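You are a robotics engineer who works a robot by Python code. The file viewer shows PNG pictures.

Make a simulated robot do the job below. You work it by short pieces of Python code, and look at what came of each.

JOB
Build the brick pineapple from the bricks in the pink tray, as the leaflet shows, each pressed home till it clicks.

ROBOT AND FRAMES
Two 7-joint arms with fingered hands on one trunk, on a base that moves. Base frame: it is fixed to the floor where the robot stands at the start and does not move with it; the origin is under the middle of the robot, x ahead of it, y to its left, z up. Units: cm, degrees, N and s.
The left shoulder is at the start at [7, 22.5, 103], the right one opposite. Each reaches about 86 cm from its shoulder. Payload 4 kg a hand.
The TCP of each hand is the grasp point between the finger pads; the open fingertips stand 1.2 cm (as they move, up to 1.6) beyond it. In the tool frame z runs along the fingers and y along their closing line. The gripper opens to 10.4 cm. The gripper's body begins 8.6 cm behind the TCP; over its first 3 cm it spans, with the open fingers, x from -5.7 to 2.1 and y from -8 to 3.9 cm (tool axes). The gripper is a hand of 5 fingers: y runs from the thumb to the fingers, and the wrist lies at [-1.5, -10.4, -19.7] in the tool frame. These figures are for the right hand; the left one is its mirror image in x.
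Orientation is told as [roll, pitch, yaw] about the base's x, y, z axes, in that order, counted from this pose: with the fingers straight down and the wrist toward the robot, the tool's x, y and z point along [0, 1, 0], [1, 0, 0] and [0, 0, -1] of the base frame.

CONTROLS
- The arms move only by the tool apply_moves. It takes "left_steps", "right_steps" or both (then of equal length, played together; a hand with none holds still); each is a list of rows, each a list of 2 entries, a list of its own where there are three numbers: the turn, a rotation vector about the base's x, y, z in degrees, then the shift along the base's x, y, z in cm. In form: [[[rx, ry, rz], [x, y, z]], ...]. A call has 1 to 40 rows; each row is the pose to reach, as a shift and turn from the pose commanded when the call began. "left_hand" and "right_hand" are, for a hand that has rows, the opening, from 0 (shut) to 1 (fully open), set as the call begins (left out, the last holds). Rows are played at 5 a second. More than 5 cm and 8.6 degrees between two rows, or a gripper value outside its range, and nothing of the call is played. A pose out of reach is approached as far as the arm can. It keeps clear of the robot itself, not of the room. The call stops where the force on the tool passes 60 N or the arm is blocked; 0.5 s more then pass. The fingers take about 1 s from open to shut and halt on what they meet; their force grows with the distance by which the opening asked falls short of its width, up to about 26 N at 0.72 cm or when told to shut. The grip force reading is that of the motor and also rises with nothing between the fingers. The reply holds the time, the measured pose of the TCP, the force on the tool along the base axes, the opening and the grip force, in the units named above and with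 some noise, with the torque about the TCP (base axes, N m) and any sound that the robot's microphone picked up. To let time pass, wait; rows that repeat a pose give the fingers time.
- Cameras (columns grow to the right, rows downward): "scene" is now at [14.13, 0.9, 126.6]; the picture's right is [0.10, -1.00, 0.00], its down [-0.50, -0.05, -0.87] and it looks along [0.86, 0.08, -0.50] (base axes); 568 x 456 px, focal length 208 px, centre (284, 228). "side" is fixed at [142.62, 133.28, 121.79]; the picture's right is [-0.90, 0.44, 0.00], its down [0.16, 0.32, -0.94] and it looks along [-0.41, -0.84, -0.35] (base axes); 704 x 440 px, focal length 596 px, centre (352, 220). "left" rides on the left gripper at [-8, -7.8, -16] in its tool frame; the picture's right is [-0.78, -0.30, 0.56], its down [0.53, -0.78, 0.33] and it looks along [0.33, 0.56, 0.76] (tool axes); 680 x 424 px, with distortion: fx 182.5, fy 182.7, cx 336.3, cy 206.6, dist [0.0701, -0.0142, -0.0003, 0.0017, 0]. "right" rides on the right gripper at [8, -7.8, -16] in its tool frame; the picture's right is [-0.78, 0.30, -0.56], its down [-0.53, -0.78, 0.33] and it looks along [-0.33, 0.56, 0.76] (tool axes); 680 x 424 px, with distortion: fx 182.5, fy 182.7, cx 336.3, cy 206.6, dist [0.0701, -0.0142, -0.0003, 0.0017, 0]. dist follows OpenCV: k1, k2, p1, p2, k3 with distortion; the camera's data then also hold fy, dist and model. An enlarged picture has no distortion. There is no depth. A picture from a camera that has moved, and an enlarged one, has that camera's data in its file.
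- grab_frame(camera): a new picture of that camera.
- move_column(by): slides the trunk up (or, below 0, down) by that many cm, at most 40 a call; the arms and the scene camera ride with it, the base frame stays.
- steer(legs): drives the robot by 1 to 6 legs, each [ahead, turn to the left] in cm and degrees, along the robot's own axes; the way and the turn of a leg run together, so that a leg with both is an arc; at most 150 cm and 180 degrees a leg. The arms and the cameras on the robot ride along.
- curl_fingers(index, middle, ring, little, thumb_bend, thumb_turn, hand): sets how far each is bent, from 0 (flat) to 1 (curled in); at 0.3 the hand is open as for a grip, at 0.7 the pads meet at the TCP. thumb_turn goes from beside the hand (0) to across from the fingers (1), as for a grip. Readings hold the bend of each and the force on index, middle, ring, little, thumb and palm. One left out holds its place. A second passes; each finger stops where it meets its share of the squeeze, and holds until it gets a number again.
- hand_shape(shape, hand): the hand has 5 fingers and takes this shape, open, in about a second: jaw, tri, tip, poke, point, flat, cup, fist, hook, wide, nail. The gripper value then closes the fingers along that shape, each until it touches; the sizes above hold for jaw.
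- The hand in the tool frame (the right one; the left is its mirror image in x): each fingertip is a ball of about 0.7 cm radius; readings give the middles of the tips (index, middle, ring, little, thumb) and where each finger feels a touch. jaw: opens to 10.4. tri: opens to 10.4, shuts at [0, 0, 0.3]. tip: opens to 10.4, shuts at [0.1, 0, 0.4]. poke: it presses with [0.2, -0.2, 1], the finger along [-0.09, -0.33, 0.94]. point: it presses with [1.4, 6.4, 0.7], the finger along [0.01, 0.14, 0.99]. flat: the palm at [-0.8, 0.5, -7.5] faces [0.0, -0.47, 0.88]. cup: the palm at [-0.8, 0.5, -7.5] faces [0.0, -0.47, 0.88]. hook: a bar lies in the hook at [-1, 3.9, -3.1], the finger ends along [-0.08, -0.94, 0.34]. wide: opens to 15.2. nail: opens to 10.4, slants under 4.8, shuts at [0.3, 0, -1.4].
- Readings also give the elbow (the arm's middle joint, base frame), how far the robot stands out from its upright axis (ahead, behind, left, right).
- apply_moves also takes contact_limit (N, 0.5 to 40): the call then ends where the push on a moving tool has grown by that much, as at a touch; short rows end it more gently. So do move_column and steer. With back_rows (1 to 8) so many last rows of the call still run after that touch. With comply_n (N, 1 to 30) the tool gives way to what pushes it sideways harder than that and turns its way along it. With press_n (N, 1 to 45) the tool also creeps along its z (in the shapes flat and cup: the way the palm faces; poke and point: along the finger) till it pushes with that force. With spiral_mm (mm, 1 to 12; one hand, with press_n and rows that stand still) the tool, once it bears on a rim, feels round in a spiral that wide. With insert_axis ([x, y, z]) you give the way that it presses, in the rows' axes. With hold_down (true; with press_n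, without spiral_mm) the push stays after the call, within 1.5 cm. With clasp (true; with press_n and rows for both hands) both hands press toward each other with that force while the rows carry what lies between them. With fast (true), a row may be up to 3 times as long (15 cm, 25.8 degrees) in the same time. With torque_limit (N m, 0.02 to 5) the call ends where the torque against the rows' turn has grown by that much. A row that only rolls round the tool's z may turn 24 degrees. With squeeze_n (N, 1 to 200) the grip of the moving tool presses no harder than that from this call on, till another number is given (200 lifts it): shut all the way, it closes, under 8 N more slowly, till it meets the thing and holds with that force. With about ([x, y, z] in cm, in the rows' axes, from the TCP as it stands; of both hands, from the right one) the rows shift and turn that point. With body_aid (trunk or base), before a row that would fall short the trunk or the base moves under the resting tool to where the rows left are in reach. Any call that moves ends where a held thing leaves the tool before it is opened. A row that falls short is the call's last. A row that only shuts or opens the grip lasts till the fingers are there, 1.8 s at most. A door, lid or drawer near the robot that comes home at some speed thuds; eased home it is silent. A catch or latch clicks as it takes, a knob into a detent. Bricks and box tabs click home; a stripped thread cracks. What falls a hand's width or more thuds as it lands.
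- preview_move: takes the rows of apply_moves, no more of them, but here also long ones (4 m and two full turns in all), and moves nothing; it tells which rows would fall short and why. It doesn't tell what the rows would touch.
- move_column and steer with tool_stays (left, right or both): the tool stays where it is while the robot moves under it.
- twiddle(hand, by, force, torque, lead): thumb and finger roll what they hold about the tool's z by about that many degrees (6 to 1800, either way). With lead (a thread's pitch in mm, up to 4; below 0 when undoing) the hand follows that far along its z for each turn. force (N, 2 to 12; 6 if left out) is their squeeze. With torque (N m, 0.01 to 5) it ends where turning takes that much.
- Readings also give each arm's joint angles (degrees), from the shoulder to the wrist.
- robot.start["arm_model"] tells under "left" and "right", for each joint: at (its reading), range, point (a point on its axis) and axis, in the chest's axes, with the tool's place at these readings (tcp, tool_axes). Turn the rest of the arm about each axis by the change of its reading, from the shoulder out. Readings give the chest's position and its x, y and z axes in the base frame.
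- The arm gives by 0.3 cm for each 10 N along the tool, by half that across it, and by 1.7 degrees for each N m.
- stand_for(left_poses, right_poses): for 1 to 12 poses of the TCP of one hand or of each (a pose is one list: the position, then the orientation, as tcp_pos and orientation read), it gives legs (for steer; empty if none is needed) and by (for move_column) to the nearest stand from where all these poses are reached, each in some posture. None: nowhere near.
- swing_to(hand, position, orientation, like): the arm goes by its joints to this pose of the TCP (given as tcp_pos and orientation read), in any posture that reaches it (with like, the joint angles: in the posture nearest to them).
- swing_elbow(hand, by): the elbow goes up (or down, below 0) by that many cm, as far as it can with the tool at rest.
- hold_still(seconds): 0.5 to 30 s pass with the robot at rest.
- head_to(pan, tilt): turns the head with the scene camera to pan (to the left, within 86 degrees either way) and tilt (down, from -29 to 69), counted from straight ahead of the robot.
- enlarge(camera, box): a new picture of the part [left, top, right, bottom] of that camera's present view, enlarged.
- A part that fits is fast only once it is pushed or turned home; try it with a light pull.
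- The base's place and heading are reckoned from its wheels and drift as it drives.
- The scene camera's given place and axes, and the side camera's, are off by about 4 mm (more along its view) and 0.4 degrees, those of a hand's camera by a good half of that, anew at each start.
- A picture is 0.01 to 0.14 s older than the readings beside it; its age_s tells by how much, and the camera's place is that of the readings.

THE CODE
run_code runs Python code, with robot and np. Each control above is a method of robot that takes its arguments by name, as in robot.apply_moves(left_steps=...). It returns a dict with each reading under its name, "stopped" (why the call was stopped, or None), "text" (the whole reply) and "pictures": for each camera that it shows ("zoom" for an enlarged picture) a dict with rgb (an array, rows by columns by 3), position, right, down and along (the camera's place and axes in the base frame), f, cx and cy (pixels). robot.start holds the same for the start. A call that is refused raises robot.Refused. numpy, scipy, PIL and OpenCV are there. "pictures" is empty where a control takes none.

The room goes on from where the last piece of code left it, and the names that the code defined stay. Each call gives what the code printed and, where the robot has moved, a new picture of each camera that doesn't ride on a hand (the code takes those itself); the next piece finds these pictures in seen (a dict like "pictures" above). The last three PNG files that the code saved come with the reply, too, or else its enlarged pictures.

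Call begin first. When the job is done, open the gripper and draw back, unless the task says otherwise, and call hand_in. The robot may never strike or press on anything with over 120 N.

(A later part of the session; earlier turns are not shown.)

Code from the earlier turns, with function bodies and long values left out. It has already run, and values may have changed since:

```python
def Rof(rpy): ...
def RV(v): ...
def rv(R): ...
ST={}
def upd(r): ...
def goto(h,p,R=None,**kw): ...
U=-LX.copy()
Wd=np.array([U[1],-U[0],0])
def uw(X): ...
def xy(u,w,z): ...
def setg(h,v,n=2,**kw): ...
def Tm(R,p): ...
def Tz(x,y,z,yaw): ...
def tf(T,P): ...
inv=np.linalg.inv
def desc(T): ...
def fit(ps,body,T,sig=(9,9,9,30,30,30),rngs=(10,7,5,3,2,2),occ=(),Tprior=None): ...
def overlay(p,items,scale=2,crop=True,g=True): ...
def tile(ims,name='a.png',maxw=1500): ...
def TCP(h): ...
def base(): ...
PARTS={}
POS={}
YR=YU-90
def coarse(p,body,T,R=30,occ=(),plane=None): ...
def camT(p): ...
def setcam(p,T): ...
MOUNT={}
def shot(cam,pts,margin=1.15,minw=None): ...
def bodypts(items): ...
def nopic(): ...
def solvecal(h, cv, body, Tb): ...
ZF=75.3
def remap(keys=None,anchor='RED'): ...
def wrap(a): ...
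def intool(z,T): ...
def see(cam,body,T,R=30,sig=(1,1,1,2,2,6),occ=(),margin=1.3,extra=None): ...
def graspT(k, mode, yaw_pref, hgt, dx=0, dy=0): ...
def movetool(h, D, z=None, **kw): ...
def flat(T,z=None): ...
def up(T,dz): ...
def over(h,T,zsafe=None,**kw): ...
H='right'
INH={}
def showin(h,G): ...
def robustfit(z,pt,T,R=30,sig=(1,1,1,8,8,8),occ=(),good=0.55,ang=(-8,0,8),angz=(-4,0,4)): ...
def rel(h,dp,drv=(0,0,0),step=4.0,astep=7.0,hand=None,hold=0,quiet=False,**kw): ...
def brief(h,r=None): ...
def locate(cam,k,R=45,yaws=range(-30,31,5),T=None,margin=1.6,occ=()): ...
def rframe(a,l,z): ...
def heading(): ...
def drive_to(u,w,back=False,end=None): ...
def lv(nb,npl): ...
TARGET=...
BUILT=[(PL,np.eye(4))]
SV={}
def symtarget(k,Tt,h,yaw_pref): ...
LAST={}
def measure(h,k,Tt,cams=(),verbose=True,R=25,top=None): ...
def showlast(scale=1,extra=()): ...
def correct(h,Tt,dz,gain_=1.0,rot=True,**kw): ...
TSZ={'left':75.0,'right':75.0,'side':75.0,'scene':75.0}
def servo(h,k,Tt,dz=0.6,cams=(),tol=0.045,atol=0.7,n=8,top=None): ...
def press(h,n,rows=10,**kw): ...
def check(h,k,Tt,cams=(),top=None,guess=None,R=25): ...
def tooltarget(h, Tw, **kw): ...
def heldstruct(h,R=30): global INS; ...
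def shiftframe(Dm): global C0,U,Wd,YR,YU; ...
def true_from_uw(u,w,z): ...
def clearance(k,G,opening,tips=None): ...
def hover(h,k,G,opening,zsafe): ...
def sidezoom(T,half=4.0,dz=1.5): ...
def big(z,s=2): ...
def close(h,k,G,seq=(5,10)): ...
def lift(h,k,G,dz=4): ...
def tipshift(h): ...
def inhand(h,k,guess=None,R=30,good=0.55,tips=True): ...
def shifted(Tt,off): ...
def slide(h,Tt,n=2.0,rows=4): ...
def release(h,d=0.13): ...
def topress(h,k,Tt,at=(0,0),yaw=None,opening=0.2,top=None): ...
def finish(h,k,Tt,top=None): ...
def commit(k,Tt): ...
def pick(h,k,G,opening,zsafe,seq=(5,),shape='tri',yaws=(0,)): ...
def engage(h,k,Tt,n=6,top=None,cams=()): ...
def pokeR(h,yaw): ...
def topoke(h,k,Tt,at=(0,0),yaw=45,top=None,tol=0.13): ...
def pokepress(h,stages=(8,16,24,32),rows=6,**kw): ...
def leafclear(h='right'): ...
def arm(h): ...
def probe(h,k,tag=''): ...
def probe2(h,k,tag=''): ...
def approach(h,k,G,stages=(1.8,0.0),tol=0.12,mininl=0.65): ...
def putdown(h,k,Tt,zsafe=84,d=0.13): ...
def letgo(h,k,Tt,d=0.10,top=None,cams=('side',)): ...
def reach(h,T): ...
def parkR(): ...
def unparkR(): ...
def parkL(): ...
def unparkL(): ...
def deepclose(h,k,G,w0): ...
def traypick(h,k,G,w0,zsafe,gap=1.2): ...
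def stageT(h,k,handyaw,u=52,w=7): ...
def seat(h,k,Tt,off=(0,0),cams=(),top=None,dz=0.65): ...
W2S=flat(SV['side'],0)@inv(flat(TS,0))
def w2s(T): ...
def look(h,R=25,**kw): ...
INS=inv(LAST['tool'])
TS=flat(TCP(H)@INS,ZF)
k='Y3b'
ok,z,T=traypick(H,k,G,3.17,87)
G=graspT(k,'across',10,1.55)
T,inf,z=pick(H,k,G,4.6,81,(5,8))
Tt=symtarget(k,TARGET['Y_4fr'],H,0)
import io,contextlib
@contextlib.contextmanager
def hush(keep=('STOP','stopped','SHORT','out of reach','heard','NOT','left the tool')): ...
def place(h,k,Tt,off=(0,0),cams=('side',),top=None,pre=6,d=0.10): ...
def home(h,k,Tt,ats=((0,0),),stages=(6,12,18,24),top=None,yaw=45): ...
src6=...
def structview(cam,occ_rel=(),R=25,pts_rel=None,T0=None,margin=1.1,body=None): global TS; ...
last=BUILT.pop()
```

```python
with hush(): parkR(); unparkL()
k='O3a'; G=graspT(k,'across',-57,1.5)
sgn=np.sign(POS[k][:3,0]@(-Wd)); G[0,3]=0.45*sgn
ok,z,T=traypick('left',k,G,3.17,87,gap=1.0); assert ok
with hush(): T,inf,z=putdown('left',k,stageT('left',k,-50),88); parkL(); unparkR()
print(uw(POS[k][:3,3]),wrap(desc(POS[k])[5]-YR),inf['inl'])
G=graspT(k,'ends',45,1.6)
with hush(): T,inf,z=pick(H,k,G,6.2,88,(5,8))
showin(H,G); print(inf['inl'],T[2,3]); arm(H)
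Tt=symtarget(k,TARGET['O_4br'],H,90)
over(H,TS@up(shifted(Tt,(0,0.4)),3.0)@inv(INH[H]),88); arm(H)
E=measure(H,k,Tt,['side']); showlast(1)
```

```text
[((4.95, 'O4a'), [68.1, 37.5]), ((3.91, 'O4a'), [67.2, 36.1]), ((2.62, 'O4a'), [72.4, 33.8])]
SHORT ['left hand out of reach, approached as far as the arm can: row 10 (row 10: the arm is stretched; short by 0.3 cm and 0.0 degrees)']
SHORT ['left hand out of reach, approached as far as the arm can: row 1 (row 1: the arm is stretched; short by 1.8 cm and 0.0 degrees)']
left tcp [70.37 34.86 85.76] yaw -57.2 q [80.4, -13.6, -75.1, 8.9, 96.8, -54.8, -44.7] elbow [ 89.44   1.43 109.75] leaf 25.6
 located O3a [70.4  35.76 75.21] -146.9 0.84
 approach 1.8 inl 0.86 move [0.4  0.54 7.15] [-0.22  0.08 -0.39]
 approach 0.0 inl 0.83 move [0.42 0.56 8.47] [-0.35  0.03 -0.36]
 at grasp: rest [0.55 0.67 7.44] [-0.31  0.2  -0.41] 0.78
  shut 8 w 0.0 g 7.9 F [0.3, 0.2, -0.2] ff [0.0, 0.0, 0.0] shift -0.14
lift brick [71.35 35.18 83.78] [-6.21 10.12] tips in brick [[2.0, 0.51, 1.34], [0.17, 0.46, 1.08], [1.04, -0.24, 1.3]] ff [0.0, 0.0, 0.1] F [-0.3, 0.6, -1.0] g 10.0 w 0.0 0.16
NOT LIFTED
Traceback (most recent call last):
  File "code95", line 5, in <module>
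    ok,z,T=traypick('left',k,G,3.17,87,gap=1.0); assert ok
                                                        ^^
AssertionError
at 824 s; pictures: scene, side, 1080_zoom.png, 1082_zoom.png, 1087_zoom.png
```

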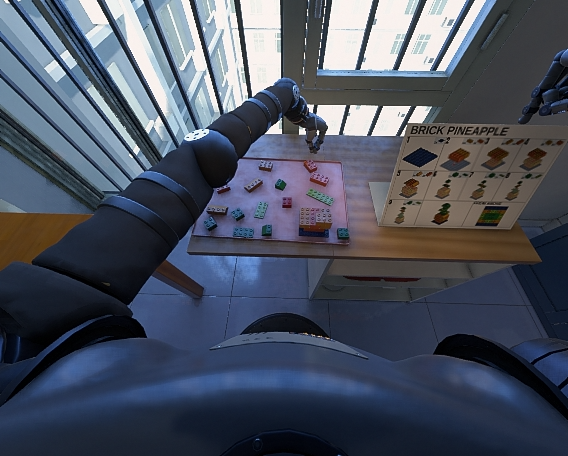

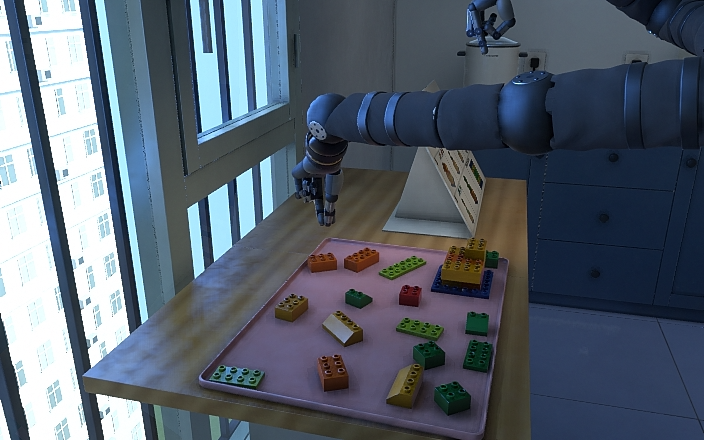

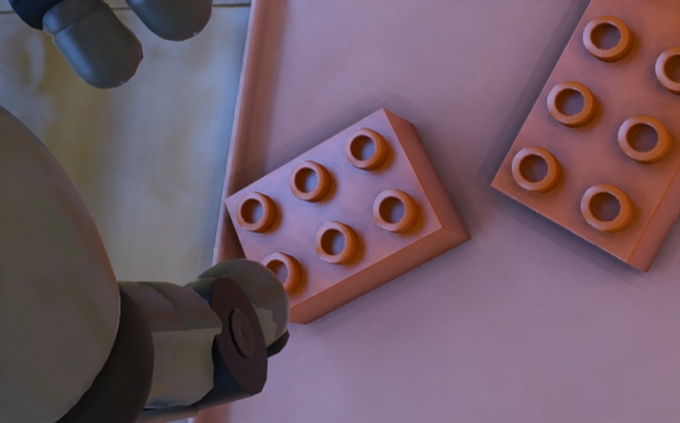

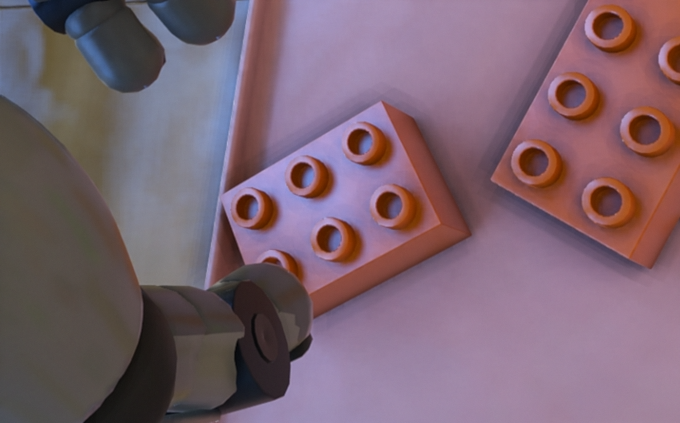

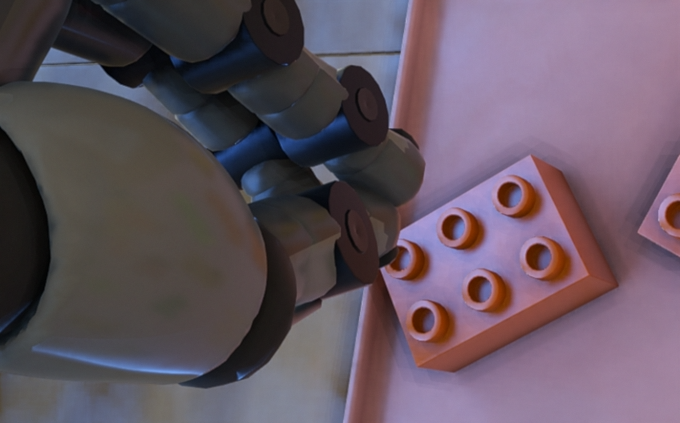

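```python
def approach(h,k,G,stages=(1.8,0.0),tol=0.12,mininl=0.6):
    pt=PARTS[k]
    for dz in stages:
        T,inf,z=see(h,pt,POS[k],sig=(1,1,1,.5,.5,6))
        assert inf['inl']>mininl,inf['inl']
        POS[k]=flat(T,POS[k][2,3])
        D=inv(z['tcp'])@up(flat(T)@G,dz); print(' approach',dz,'inl',inf['inl'],'move',D[:3,3],rv(D[:3,:3]))
        r=movetool(h,D,z,step=1.0 if dz>0 else 0.5,quiet=True,hold=1,contact_limit=3)
        if 'out of reach' in r['text']: brief(h,r); return False
        if r['stopped']: return False
    T,inf,z=see(h,pt,POS[k],sig=(1,1,1,.5,.5,6)); D=inv(z['tcp'])@flat(T)@G; print(' at grasp: rest',D[:3,3],rv(D[:3,:3]),inf['inl'])
    if np.abs(D[:3,3]).max()>0.5: return False
    if np.abs(D[:3,3]).max()>tol and inf['inl']>mininl-0.1:
        movetool(h,D,z,quiet=True,hold=1,contact_limit=3)
    return True
goto('left',xy(74,28,90),quiet=True)
r=upd(robot.steer(legs=[[4,0]])); print(r['stopped'],base())
upd(robot.move_column(by=-4)); arm('right'); print(ST['chest position'])
ok,z,T=traypick('left',k,G,3.17,85,gap=1.0); assert ok
tile([overlay(z,[(PARTS[k],T)],1)])
```

```text
None [ 76.43 -32.71 -89.58]
right tcp [ 36.27  16.05 107.67] yaw 0.4 q [115.9, 81.1, -87.4, 109.0, 85.4, -82.8, 28.1] elbow [ 22.2  -19.13 113.8 ] leaf 19.1
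[55.88, 97.6, 110.82]
[((4.9, 'O4a'), [68.3, 37.5]), ((3.83, 'O4a'), [67.4, 36.1]), ((2.73, 'O4a'), [72.5, 33.8])]
left tcp [70.17 35.26 81.24] yaw -57.0 q [77.3, 1.7, -81.9, 43.4, 88.0, -51.1, -20.8] elbow [ 98.67   5.93 103.55] leaf 25.3
 located O3a [70.42 35.74 75.42] -147.0 0.78
 approach 1.8 inl 0.78 move [0.1  0.05 2.47] [-0.27 -0.07  0.13]
 approach 0.0 inl 0.76 move [-0.11 -0.09  1.83] [ 0.09  0.23 -0.31]
 at grasp: rest [-0.02  0.11  0.02] [-0.1  -0.43  0.12] 0.65
  shut 8 w 1.57 g 7.9 F [-0.7, -1.1, 1.8] ff [6.1, 3.8, 9.4] shift -0.32
lift brick [70.73 35.62 76.42] [-1.32  1.29] tips in brick [[1.32, 1.67, 0.94], [-0.6, 1.85, 1.06], [0.52, -1.65, 1.23]] ff [6.7, 4.3, 11.0] F [0.2, 0.2, -0.3] g 9.9 w 1.64 0.59
lift brick [70.8  35.56 78.83] [-1.14  1.34] tips in brick [[1.33, 1.66, 0.95], [-0.6, 1.84, 1.06], [0.53, -1.66, 1.25]] ff [6.6, 4.5, 11.2] F [-0.2, 0.6, -0.5] g 10.7 w 1.63 0.6
at 842 s; pictures: scene, side, a.png
```

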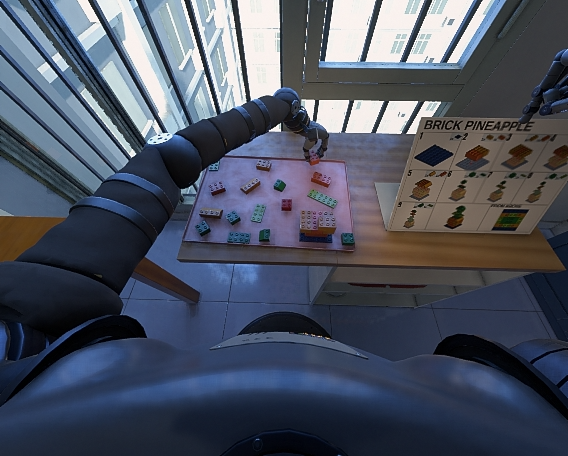

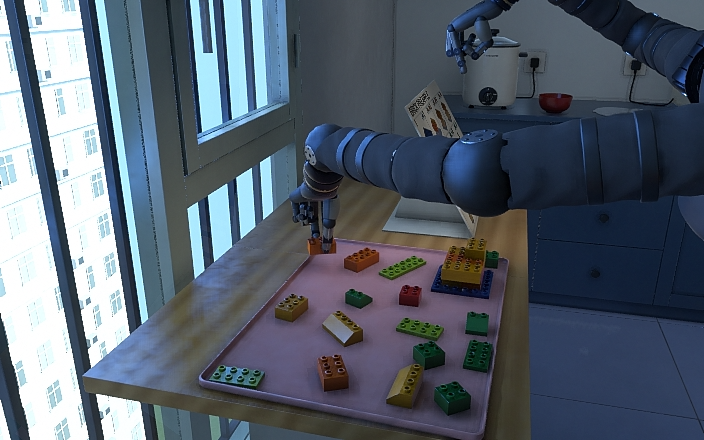

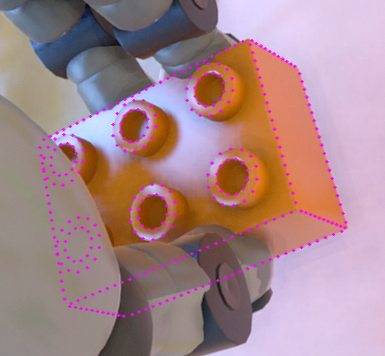

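```python
rel('left',[0,0,6],quiet=True); upd(robot.move_column(by=4))
r=upd(robot.steer(legs=[[-4.5,0]])); print(r['stopped'],base())
with hush(): T,inf,z=putdown('left',k,stageT('left',k,-50),88); parkL(); unparkR()
print(uw(POS[k][:3,3]),wrap(desc(POS[k])[5]-YR),inf['inl'])
G=graspT(k,'ends',45,1.6)
with hush(): T,inf,z=pick(H,k,G,6.2,88,(5,8))
showin(H,G); print(inf['inl'],T[2,3]); arm(H)
Tt=symtarget(k,TARGET['O_4br'],H,90)
over(H,TS@up(shifted(Tt,(0,0.4)),3.0)@inv(INH[H]),88); arm(H)
E=measure(H,k,Tt,['side']); showlast(1)
```

```text
None [ 76.79 -37.68 -89.48]
[51.93  6.69 75.  ] -148.19105582572945 0.88
 tool in brick [-0.15  0.12  1.63] turn [-0.03 -0.61  0.24]
0.86 78.9527419456188
right tcp [51.92  6.81 80.56] yaw 31.0 q [86.9, 73.9, -114.0, 125.2, 49.1, -37.1, 39.1] elbow [ 23.25 -19.32 112.16] leaf 11.9
right tcp [67.04 12.25 84.64] yaw 89.5 q [87.7, 43.2, -102.9, 98.2, 112.6, -47.8, -46.6] elbow [ 32.92  -5.04 112.05] leaf 15.5
 err [ 0.16  0.13  3.24  0.14 -0.52 -0.06] hand only [ 0.12  0.17  3.16  0.26 -0.38  0.01] r:0.82/0.86 side:0.86 joint:0.66
at 882 s; pictures: scene, side, a.png
```

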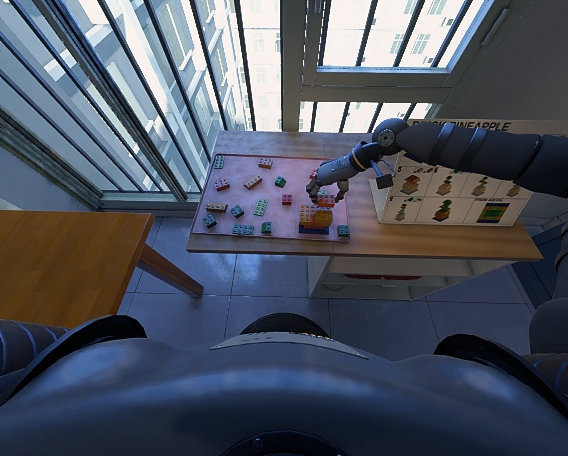

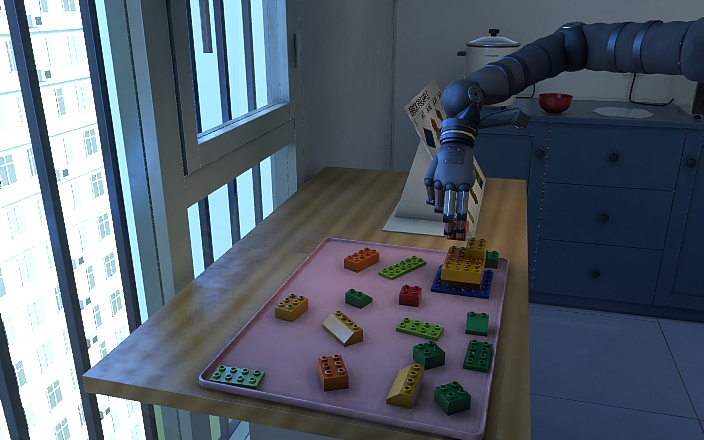

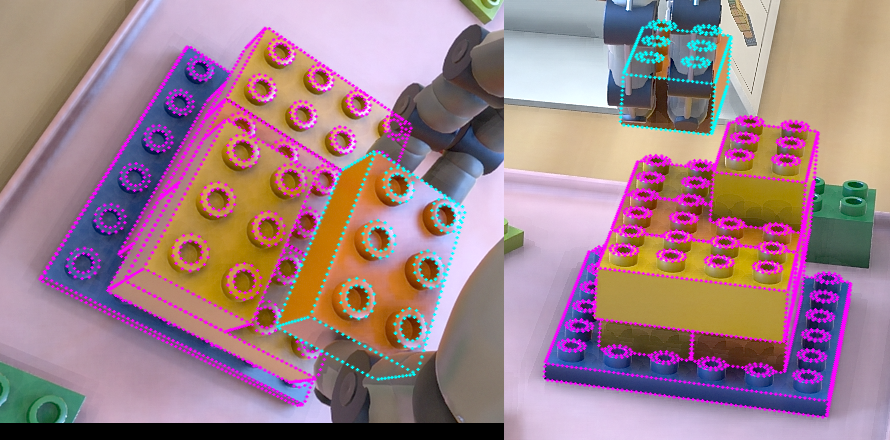

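```python
place(H,k,Tt,(0,0.3),cams=())
r=upd(robot.hand_shape(shape='point',hand=H)); print(ST['right_fingertips'],ST['right_bend'])
zs=sidezoom(TCP(H),8,0); tile([big(zs,1)])
```

```text
engaged [-0.01  0.01  0.33  0.    0.1   0.09]
 released [ 0.   -0.    0.33  0.06  0.25  0.04] model [69.33 10.35 75.51]
[[1.42, 6.49, -0.11], [-0.89, -0.83, -5.14], [-2.47, -1.01, -5.95], [-3.74, -1.02, -6.06], [1.73, 3.33, -2.71]] [0.27, 0.96, 0.98, 0.95, 1.0, 0.58]
at 896 s; pictures: scene, side, a.png
```

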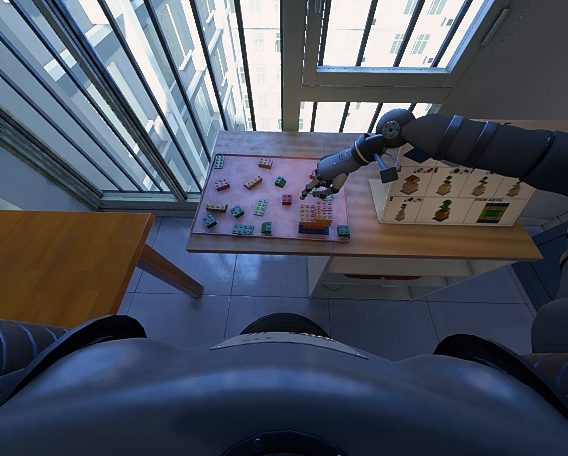

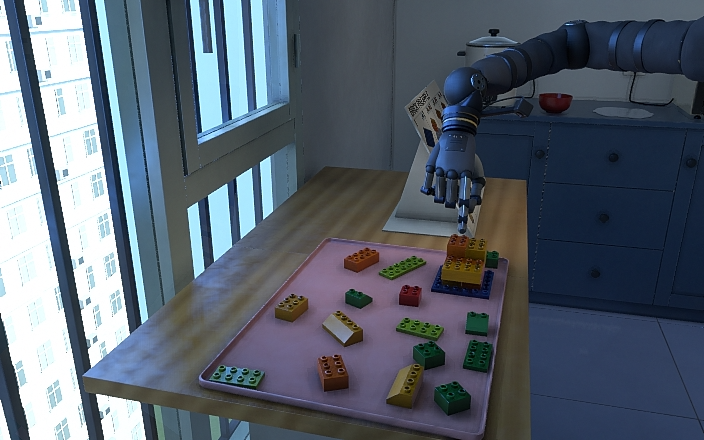

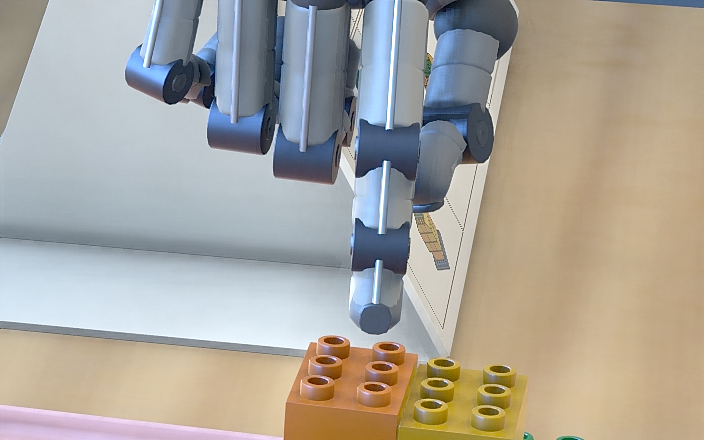

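```python
FD={'poke':np.array([-0.09,-0.33,0.94]),'point':np.array([0.01,0.14,0.99])}
TIPS={'poke':np.array([0.25,0.3,0.48]),'point':np.array([1.42,6.49,-0.11])}
def pokeR(h,yaw):
    fd=FD[ST[h+'_shape']]*[1 if h=='right' else -1,1,1]; fd=fd/np.linalg.norm(fd)
    Rb=Rof([0,0,yaw]); d=Rb@fd; ax=np.cross(d,[0,0,-1.]); an=np.degrees(np.arcsin(np.linalg.norm(ax)))
    return RV(ax/np.linalg.norm(ax)*an)@Rb
def topoke(h,k,Tt,at=(0,0),yaw=45,top=None,tol=0.12,studtop=True):
    pt=PARTS[k]; ztop=Tt[2,3]+pt.h+0.43+0.35
    tip=TIPS[ST[h+'_shape']]*[1 if h=='right' else -1,1,1]
    yawS=YR+yaw-desc(TS)[5]
    Rw=pokeR(h,yawS); c=np.array([Tt[0,3]+at[0],Tt[1,3]+at[1],ztop+0.8+0.35]); Tw=Tm(Rw,c-Rw@tip)
    r=tooltarget(h,up(Tw,1.5),step=2)
    if 'out of reach' in r['text']: brief(h,r); raise RuntimeError('short')
    for i in range(5):
        check(h,k,Tt,top=top,guess=LAST['Trel'])
        e=c-tf(LAST['tool'],tip); print('   tip off',e)
        if np.abs(e[:2]).max()<tol and i>0: break
        tooltarget(h,Tw)
    assert np.abs(e).max()<0.35
    return rel(h,[0,0,-(0.35-e[2]+0.2)],step=0.1,contact_limit=2,quiet=True)
def pokepress(h,stages=(8,16,24,32),rows=6,**kw):
    for n in stages:
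        r=upd(robot.apply_moves(**{h+'_steps':[[[0,0,0],[0,0,0]]]*rows},press_n=n,**kw))
        F=np.array(ST[h+'_contact_force'])
        print('  press',n,'Fuw',np.array([F@U,F@Wd,F[2]]),'tip',ST[h+'_fingertips'][0],'at',uw(tf(TCP(h),ST[h+'_fingertips'][0])),[l for l in r['text'].split('\n') if 'heard' in l or 'stopped' in l])
        if 'click' in r['text']: return True
    return False
t0=TS.copy()
home(H,k,Tt,((-0.8,0),(0.8,0)),yaw=30); print(uw(TS[:3,3])-uw(t0[:3,3])); arm(H); showlast(1)
```

```text
press 6 Fuw [0.09 0.58 4.6 ] tip [1.32, 6.32, -0.04] at [67.59 11.88 82.61] []
  press 12 Fuw [ 0.54  0.33 10.9 ] tip [1.36, 6.42, -0.06] at [67.67 12.02 82.54] []
  press 18 Fuw [-1.1  -0.38 16.4 ] tip [1.45, 6.29, 0.03] at [67.92 11.98 82.36] []
  press 24 Fuw [-2.72 -3.07 25.3 ] tip [1.34, 6.17, -0.02] at [67.85 11.99 82.46] []
 pressed False [ 0.02  0.    0.2  -2.46 -3.33  0.03]
  press 6 Fuw [ 0.15 -0.91  6.1 ] tip [1.36, 6.39, -0.04] at [65.77 11.19 82.62] []
  press 12 Fuw [-1.08 -0.66 10.6 ] tip [1.37, 6.42, -0.12] at [65.7  11.23 82.52] []
  press 18 Fuw [-2.13 -1.6  17.  ] tip [1.27, 6.2, 0.07] at [65.62 11.18 82.34] []
  press 24 Fuw [-5.58 -3.67 23.9 ] tip [1.27, 6.2, 0.07] at [65.62 11.07 82.35] ['heard: click']
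 pressed True [ 0.   -0.    0.   -0.49  0.16 -0.  ]
model at [68.61  9.46 75.56] -3.9 ['PL', 'O4c', 'Y4c', 'O4b', 'Y4b', 'Y4a', 'Y3b', 'O3a']
[-0.72 -0.89  0.05]
right tcp [61.31  6.33 85.97] yaw 30.2 q [94.6, 55.9, -110.5, 128.9, 56.7, -55.9, 53.9] elbow [ 28.03  -9.97 115.18] leaf 18.8
at 922 s; pictures: scene, side, a.png
```

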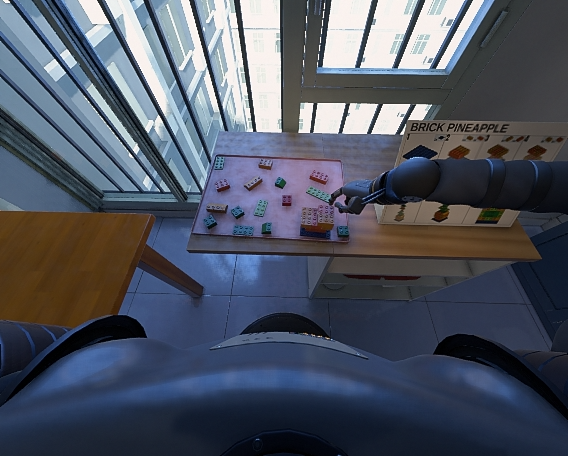

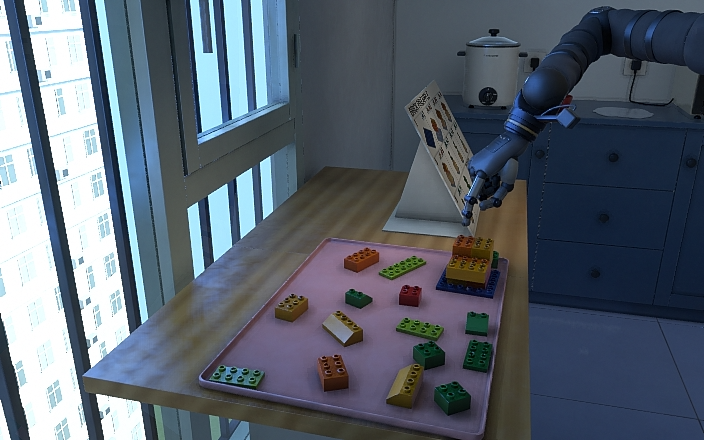

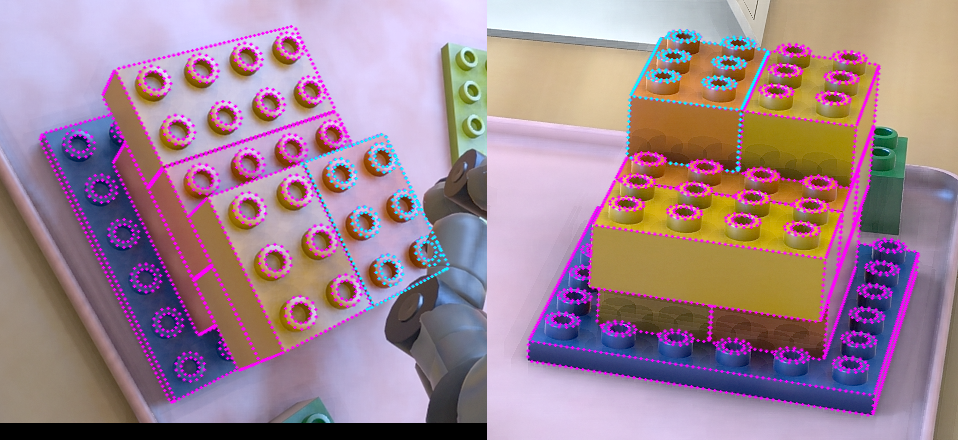

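```python
def recentre(Gm,width,to=(70.8,11.6),lift_=0.4):
    global INS,TS
    h='right'
    with hush():
        rel(h,[0,0,2],quiet=True); upd(robot.hand_shape(shape='tri',hand=h)); setg(h,(width+1.4)/10.4)
        assert look(h)>0.5; tooltarget(h,up(Gm,max(4,LAST['tool'][2,3]-Gm[2,3])),step=2); assert look(h)>0.45
        tooltarget(h,up(Gm,2.2)); assert look(h)>0.45
        r=tooltarget(h,Gm,contact_limit=3); assert not r['stopped']; look(h)
        for sq in(5,10): r=setg(h,0,n=3,squeeze_n=sq); brief(h,r)
        assert ST[h+'_finger forces'][4]>6
        INS=inv(LAST['tool'])
        r=rel(h,[0,0,lift_],step=0.3,hold=2); z,T=heldstruct(h)
        Tw=Tz(*xy(*to,0)[:2],T[2,3],YR-90); Tn=flat(T); Tt_=Tw@inv(Tn)@z['tcp']
        r=rel(h,Tt_[:3,3]-z['tcp'][:3,3],rv(Tt_[:3,:3]@z['tcp'][:3,:3].T),step=0.8,astep=2,hold=1); r=rel(h,[0,0,-lift_-0.6],step=0.1,contact_limit=2.5)
        release(h,0.1); TS=flat(TCP(h)@INS,ZF); rel(h,[0,0,4],step=1,quiet=True)
    look(h)
recentre(Tm(Rof([0,0,90]),[1.4,0,lv(2,1)+1.3]),6.4)
with hush(): parkR(); unparkL()
k='Y3a'; G=graspT(k,'across',-10,1.5)
ok,z,T=traypick('left',k,G,3.17,87,gap=1.0); assert ok
with hush(): T,inf,z=putdown('left',k,stageT('left',k,-40),88); parkL(); unparkR()
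print(uw(POS[k][:3,3]),wrap(desc(POS[k])[5]-YR),inf['inl']); nopic()
```

```text
look 0.85 model [70.85 11.83 75.55] [0.18 0.01 0.02] tool [1.45 0.22 9.76]
[((8.48, 'YSa'), [87.8, 37.6]), ((8.78, 'YSa'), [86.1, 37.3]), ((3.22, 'YSa'), [87.9, 32.0])]
left tcp [87.49 34.48 81.2 ] yaw -10.0 q [75.3, 21.3, -88.4, 61.6, 55.7, -49.5, 41.4] elbow [109.47   0.13 106.24] leaf 34.1
 located Y3a [87.39 34.55 75.39] -100.2 0.82
 approach 1.8 inl 0.82 move [-0.03  0.2   2.49] [ 0.35 -0.01  0.22]
 approach 0.0 inl 0.83 move [-0.04 -0.06  1.83] [-0.14  0.16 -0.07]
 at grasp: rest [-0.05 -0.02 -0.04] [ 0.23  0.09 -0.18] 0.74
  shut 8 w 2.77 g 7.8 F [0.4, 0.6, 0.9] ff [4.4, 3.3, 7.9] shift -0.09
lift brick [87.42 34.55 76.51] [-0.75  0.53] tips in brick [[0.83, 2.08, 1.02], [-0.9, 2.16, 1.03], [0.04, -2.19, 1.08]] ff [4.9, 4.4, 9.3] F [0.3, -0.2, 0.1] g 9.8 w 2.77 0.7
lift brick [87.41 34.6  78.96] [-0.66  0.44] tips in brick [[0.83, 2.08, 1.02], [-0.9, 2.15, 1.03], [0.04, -2.19, 1.09]] ff [4.9, 4.4, 9.3] F [0.5, -0.2, 0.4] g 10.1 w 2.77 0.72
[52.06  6.86 75.  ] -130.63925246442142 0.93
at 985 s; pictures: scene, side
```

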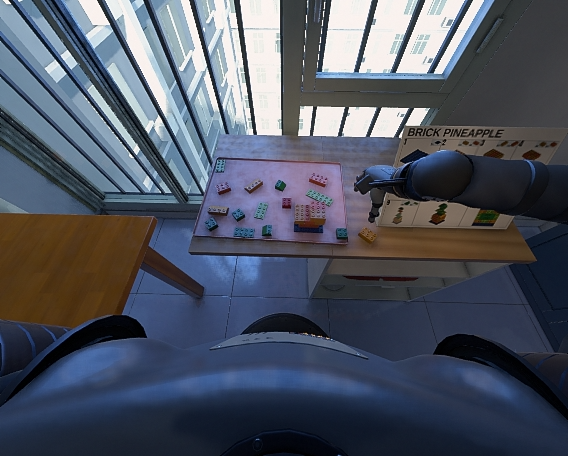

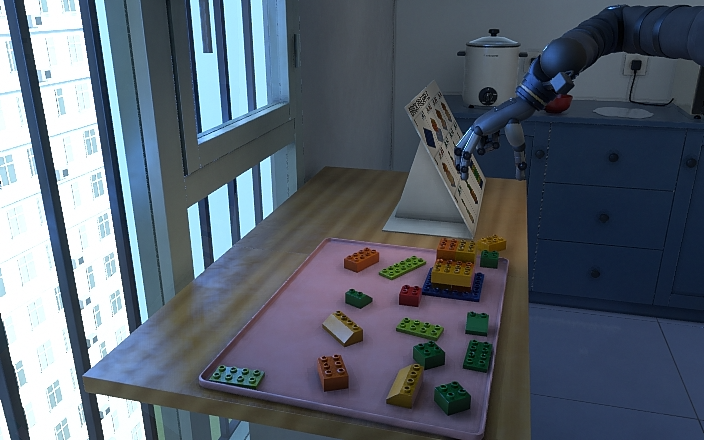

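```python
G=graspT(k,'across',0,1.6); print(reach(H,POS[k]@G))
with hush(): T,inf,z=pick(H,k,G,4.6,86,(5,8))
showin(H,G); print(inf['inl'],T[2,3]); arm(H)
assert T[2,3]>78 and inf['inl']>0.55
Tt=symtarget(k,TARGET['Y_4bl'],H,0)
over(H,TS@up(shifted(Tt,(-0.4,0)),3.0)@inv(INH[H]),88); arm(H)
place(H,k,Tt,(-0.3,0))
upd(robot.hand_shape(shape='point',hand=H))
home(H,k,Tt,((0,0),(0.8,0),(-0.8,0)),yaw=30); showlast(1)
```

```text
True
 tool in brick [0.04 0.19 1.63] turn [-0.43  0.4   0.63]
0.76 79.23642470888596
right tcp [52.21  6.74 80.72] yaw -41.0 q [75.3, 53.1, -105.1, 127.1, 34.5, -94.2, 123.0] elbow [ 28.83  -9.67 109.39] leaf 14.1
right tcp [73.57 13.58 84.55] yaw 0.4 q [81.4, 25.7, -101.1, 110.9, 40.0, -79.1, 94.4] elbow [ 41.51  -0.11 110.69] leaf 25.4
 engaged [ 0.   -0.    0.36  0.11 -0.57 -0.  ]
 released [ 0.01 -0.    0.33  0.17 -0.41 -0.04] model [70.88 11.64 75.49]
  press 6 Fuw [-0.81 -1.28  6.1 ] tip [1.38, 6.28, 0.03] at [72.97 13.24 82.94] []
  press 12 Fuw [-2.77  0.9  12.3 ] tip [1.38, 6.28, 0.03] at [73.15 13.44 82.92] []
  press 18 Fuw [-3.49 -0.72 16.7 ] tip [1.33, 6.27, 0.06] at [73.13 13.58 82.79] []
  press 24 Fuw [-5.71 -1.34 22.2 ] tip [1.45, 6.25, 0.0] at [73.18 13.56 82.93] []
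 pressed False [ 0.05  0.01  0.35 -1.71 -1.95 -1.33]
  press 6 Fuw [-0.66  1.86  4.4 ] tip [1.36, 6.38, -0.14] at [72.38 12.79 82.58] []
  press 12 Fuw [-0.58  1.01 11.9 ] tip [1.43, 6.35, 0.03] at [72.39 12.88 82.47] []
  press 18 Fuw [-3.6  -1.02 17.3 ] tip [1.43, 6.35, 0.03] at [72.54 12.9  82.46] []
  press 24 Fuw [-2.85 -1.52 23.  ] tip [1.39, 6.23, -0.01] at [72.39 12.97 82.55] []
 pressed False [-0.   -0.01  0.17 -6.02 -0.19  0.02]
  press 6 Fuw [-0.06  0.7   3.3 ] tip [1.39, 6.25, -0.12] at [73.32 11.85 82.77] []
  press 12 Fuw [-1.22  0.11 10.9 ] tip [1.4, 6.39, -0.08] at [73.45 12.1  82.51] []
  press 18 Fuw [-2.26 -1.75 17.4 ] tip [1.36, 6.2, 0.04] at [73.52 12.03 82.36] []
  press 24 Fuw [-4.29 -2.92 23.8 ] tip [1.29, 6.18, 0.14] at [73.51 11.91 82.29] []
 pressed False [ 0.01 -0.01  0.1  -1.69 -2.   -0.01]
NOT HOME
at 1053 s; pictures: scene, side, a.png
```

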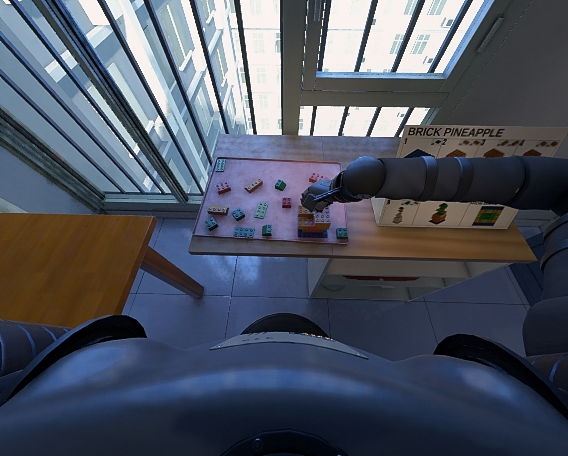

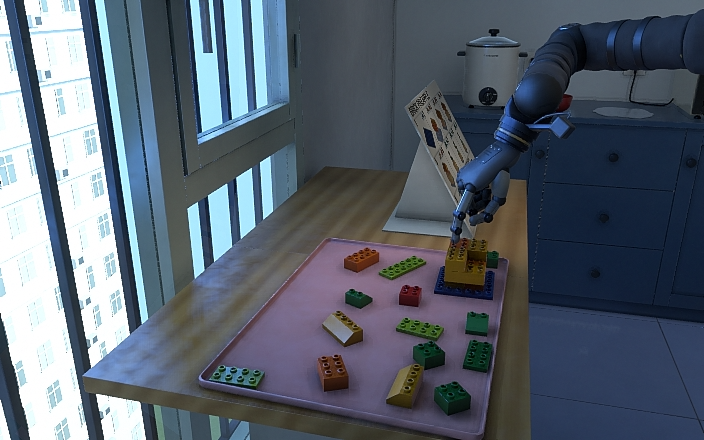

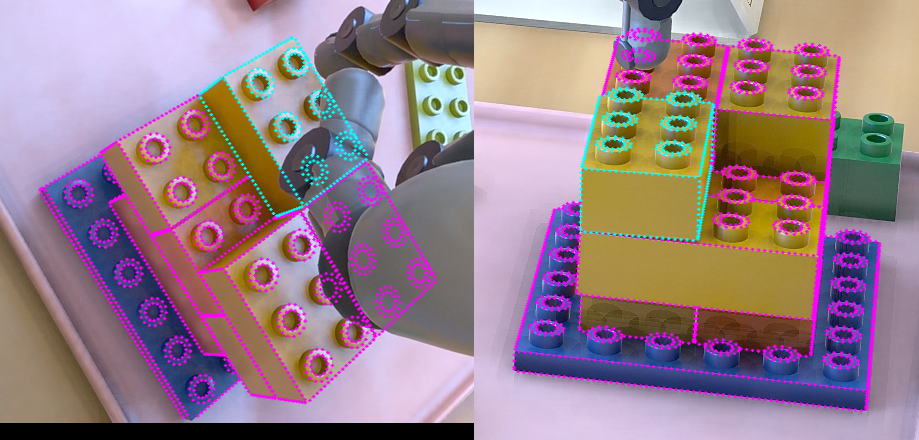

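```python
def corners(k,Trel):
    pt=PARTS[k]; P=np.array([[x,y,0] for x in(-pt.a,pt.a) for y in(-pt.b,pt.b)]); return tf(Trel,P)
print((corners(k,LAST['Trel'])-Tt[:3,3]).round(2))
def touchS(h):
    t=ST[h+'_touch'][0]
    return None if t is None else tf(LAST['tool'],t)
c=corners(k,LAST['Trel'])-Tt[:3,3]; hi=c[c[:,2].argmax()]
upd(robot.hand_shape(shape='poke',hand=H))
with hush(): check(H,k,Tt); topoke(H,k,Tt,at=(0.8*np.sign(hi[0]),0.1*np.sign(hi[1])),yaw=90)
for n in (8,16,24,30):
    ck=pokepress(H,(n,)); E=check(H,k,Tt); print('   touch',touchS(H)-Tt[:3,3],'ball',tf(LAST['tool'],ST['right_fingertips'][0])-Tt[:3,3],uw(TS[:3,3]))
    if ck: break
E=finish(H,k,Tt); showlast(1)
if ck and abs(E[2])<0.05: commit(k,Tt)
```

```text
[[-2.37 -1.58  0.07]
 [-2.37  1.56 -0.03]
 [ 2.38 -1.58  0.23]
 [ 2.38  1.56  0.14]]
  press 8 Fuw [-0.65  2.64  6.7 ] tip [0.2, 0.09, 0.32] at [71.07 11.56 82.49] []
 check [-0.01  0.01  0.09 -1.47 -1.51 -0.19] r:0.88 0.6 tool [1.27 0.29 2.96]
   touch [ 1.29 -0.03  2.45] ball [1.07 0.07 2.71] [69.63  9.87 75.41]
  press 16 Fuw [-2.66 -2.07 17.  ] tip [0.16, 0.0, 0.28] at [70.96 11.57 82.39] []
 check [ 0.03  0.01  0.07  0.63  0.31 -0.28] r:0.89 0.53 tool [1.23 0.25 2.8 ]
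   touch [ 0.87 -0.03  2.12] ball [1.13 0.07 2.55] [69.5   9.89 75.49]
  press 24 Fuw [-3.08 -2.11 23.2 ] tip [0.16, 0.0, 0.28] at [71.   11.58 82.35] ['heard: click']
 check [ 0.    0.01  0.02  0.27 -0.15 -0.32] r:0.89 0.53 tool [1.21 0.26 2.77]
   touch [0.79 0.   2.05] ball [1.12 0.08 2.53] [69.6   9.87 75.41]
t=1065.2 r uw=[70.82 11.73 82.62] F=[-0.7  0.   2.4] T=[0. 0. 0.] w=0.0 ff=[3.0, 0.0, 0.1]
 check [-0.01 -0.01  0.01 -0.07 -0.06 -0.17] r:0.89 side:0.86 0.86 tool [1.24 0.2  5.58]
model at [69.5   9.91 75.59] 1.6 ['PL', 'O4c', 'Y4c', 'O4b', 'Y4b', 'Y4a', 'Y3b', 'O3a', 'Y3a']
at 1067 s; pictures: scene, side, a.png
```

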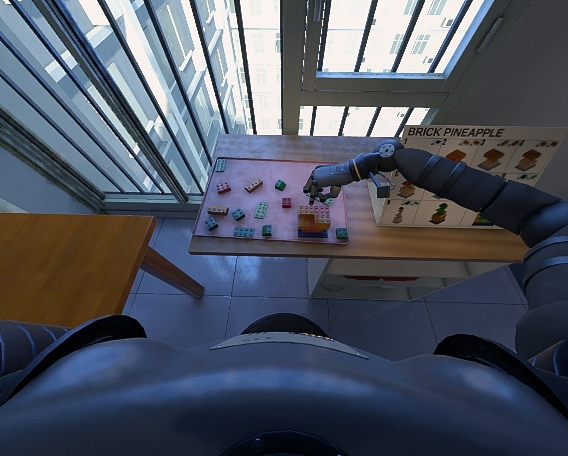

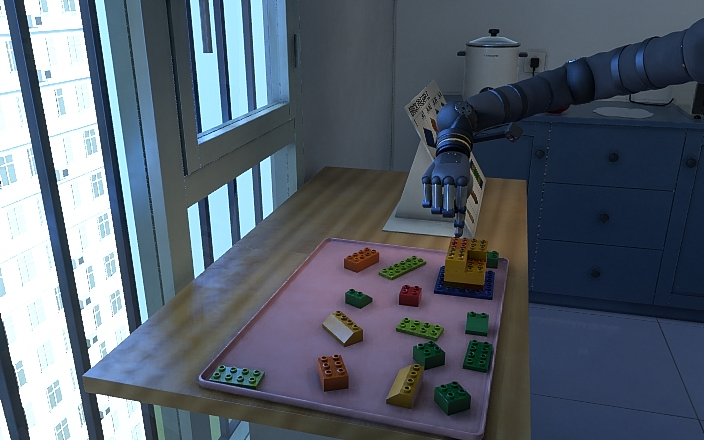

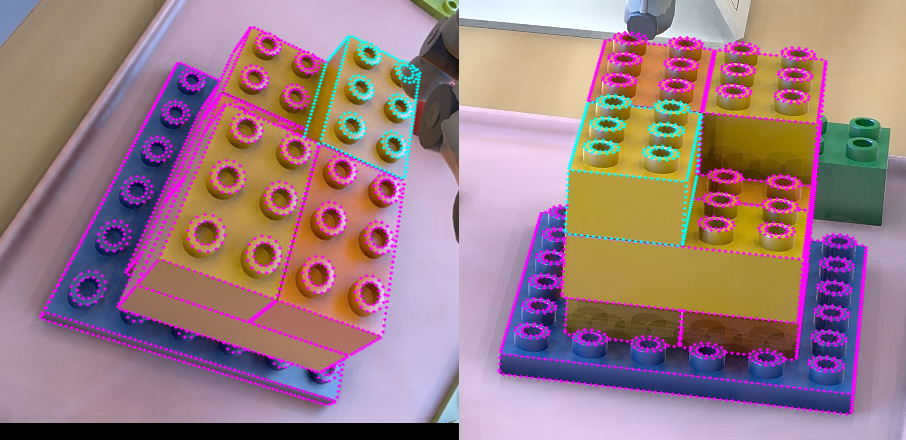

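```python
with hush(): parkR(); unparkL()
k='O3b'; G=graspT(k,'ends',-60,1.5)
ok,z,T=traypick('left',k,G,4.77,87,gap=1.2); assert ok
with hush(): T,inf,z=putdown('left',k,stageT('left',k,-90),89); parkL(); unparkR()
print(uw(POS[k][:3,3]),wrap(desc(POS[k])[5]-YR),inf['inl'])
G=graspT(k,'ends',90,1.93); print(reach(H,POS[k]@G))
T,inf,z=pick(H,k,G,6.2,86,(3,5))
z,T=probe2(H,k); tile([overlay(z,[(PARTS[k],T)],1),big(sidezoom(T,5,1),1)])
```

```text
[((4.28, 'YSa'), [99.1, 25.7]), ((3.12, 'YSa'), [98.3, 24.2]), ((5.24, 'YSb'), [105.1, 21.3])]
left tcp [101.9   23.24  81.45] yaw -60.6 q [69.9, 49.1, -83.1, 74.2, 106.7, -50.3, -47.7] elbow [123.01  -9.02 108.21] leaf 57.5
 located O3b [101.77  23.31  75.38] -60.5 0.91
 approach 1.8 inl 0.9 move [0.04 0.11 2.65] [-0.08  0.02 -0.16]
 approach 0.0 inl 0.86 move [-0.07 -0.02  1.83] [0.01 0.02 0.32]
 at grasp: rest [0.06 0.02 0.06] [-0.16  0.11 -0.14] 0.84
  shut 8 w 4.33 g 8.0 F [0.2, 0.1, -0.1] ff [3.7, 3.9, 7.5] shift -0.07
lift brick [101.99  23.12  76.44] [-0.45 -0.64] tips in brick [[2.89, -0.91, 0.99], [2.93, 0.85, 1.0], [-2.81, -0.01, 1.17]] ff [4.5, 4.8, 9.3] F [0.0, -0.8, 0.0] g 10.0 w 4.22 0.77
lift brick [101.96  23.15  78.83] [-0.25 -0.85] tips in brick [[2.89, -0.91, 1.0], [2.92, 0.85, 1.0], [-2.82, -0.03, 1.19]] ff [4.6, 4.9, 9.2] F [0.1, -0.9, -0.9] g 9.9 w 4.22 0.79
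[52.08  7.1  75.  ] -89.61460487508702 0.97
True
right tcp [52.1   7.16 81.38] yaw 90.5 q [78.0, 64.9, -101.6, 101.6, 116.8, -50.7, -70.4] elbow [ 25.18 -14.97 112.5 ] leaf 10.0
 located O3b [52.01  7.03 74.98] -90.0 0.97
 approach 1.8 inl 0.96 move [ 0.12 -0.08  2.66] [-0.5  -0.02  0.41]
 approach 0.0 inl 0.93 move [0.05 0.02 1.75] [ 0.06 -0.12  0.37]
 at grasp: rest [-0.07  0.08  0.04] [ 0.05  0.02 -0.09] 0.95
t=1122.5 r uw=[51.94  7.06 76.99] F=[ 0.2 -0.5  0.2] T=[-0.02 -0.02  0.03] w=4.38 ff=[1.7, 1.6, 3.4]
t=1123.2 r uw=[51.93  7.07 76.96] F=[ 0.6 -0.7  0.1] T=[0.01 0.02 0.02] w=4.33 ff=[2.4, 2.3, 4.7]
 tool in brick [-0.18 -0.01  1.92] turn [-0.98 -0.35  0.03]
t=1124.9 r uw=[52.01  7.   80.98] F=[ 0.4  0.4 -0.2] T=[0.01 0.   0.02] w=4.31 ff=[2.6, 2.3, 4.9]
 tool in brick [-0.17  0.    1.93] turn [-1.14 -0.41  0.24]
  inl 0.86 bottom z 79.001212544954
 brick [51.77  7.02 78.99] [1.05 0.44] tips in brick [[-3.06, -0.86, 1.54], [-2.93, 0.88, 1.59], [2.91, 0.04, 1.59]] ff [2.6, 2.3, 4.9] F [0.4, 0.4, -0.2] g 5.0 w 4.31 0.88
at 1125 s; pictures: scene, side, a.png
```

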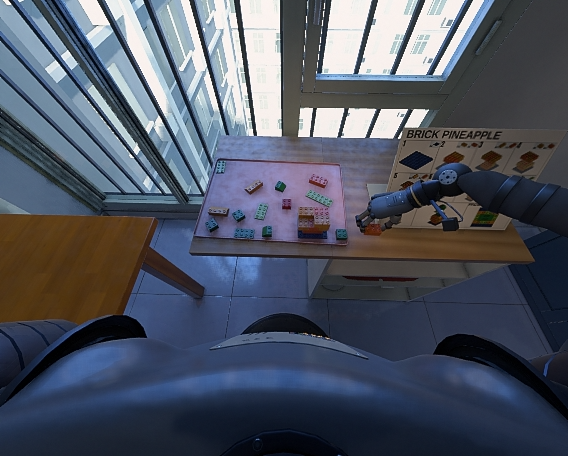

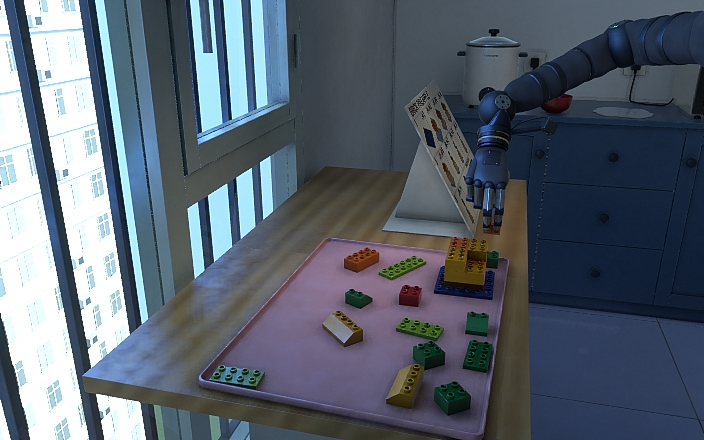

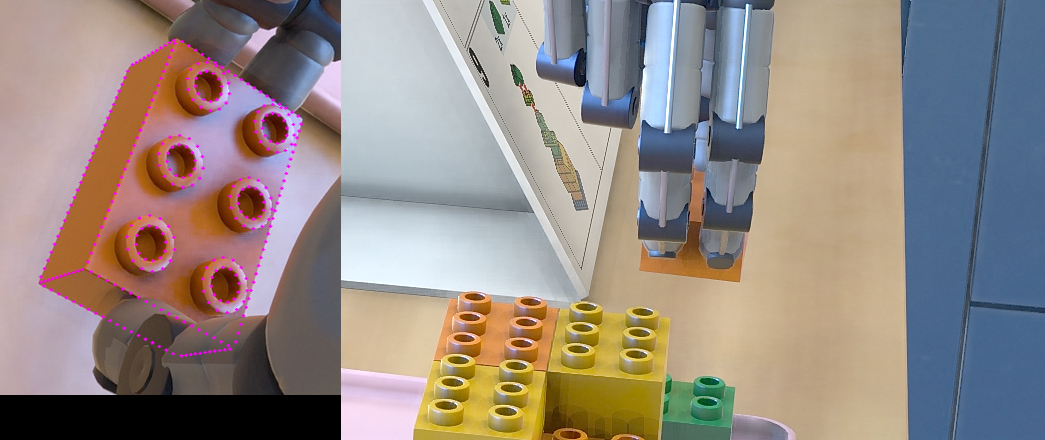

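```python
Tt=symtarget(k,TARGET['O_4fl'],H,90)
over(H,TS@up(shifted(Tt,(-0.3,-0.3)),3.2)@inv(INH[H]),88); arm(H)
E=measure(H,k,Tt); correct(H,shifted(Tt,(-0.25,-0.25)),2.6,contact_limit=2)
E=measure(H,k,Tt); r=correct(H,shifted(Tt,(-0.2,-0.2)),1.65,contact_limit=2)
print(servo(H,k,Tt,1.6,tol=0.06,atol=0.8))
r=rel(H,[0,0,-0.7],step=0.05,contact_limit=1.5)
E=measure(H,k,Tt); print(ST['right_touch']); showlast(1,[big(sidezoom(TS@Tt,5,2),1)])
```

```text
right tcp [72.44  7.78 85.12] yaw 92.2 q [84.4, 38.1, -103.4, 103.7, 104.0, -43.5, -36.4] elbow [ 35.43  -3.45 113.52] leaf 21.0
 err [-0.21 -0.49  3.38 -0.    0.02  0.31]  r:0.69/0.83
 err [-0.3  -0.27  2.62 -0.53 -0.13 -0.57]  r:0.75/0.81
 err [-0.19 -0.35  1.73 -1.61 -0.47 -1.26]  r:0.68/0.82
 err [-0.02  0.03  1.56  0.03  0.12  0.42]  r:0.69/0.86
True
t=1132.1 r uw=[72.2   8.35 83.37] F=[-0.2  0.2  0.6] T=[-0.01  0.01 -0.03] w=4.28 ff=[3.0, 2.1, 5.7]
   | stopped in row 4 (right hand): the force on the tool changed by as much as was asked
 err [-0.03 -0.01  1.56 -0.65 -0.13  1.26]  r:0.69/0.84
[[0.86, 2.24, 0.38], [-0.93, 2.19, 0.38], None, None, [-0.03, -2.53, 0.36]]
at 1132 s; pictures: scene, side, a.png
```

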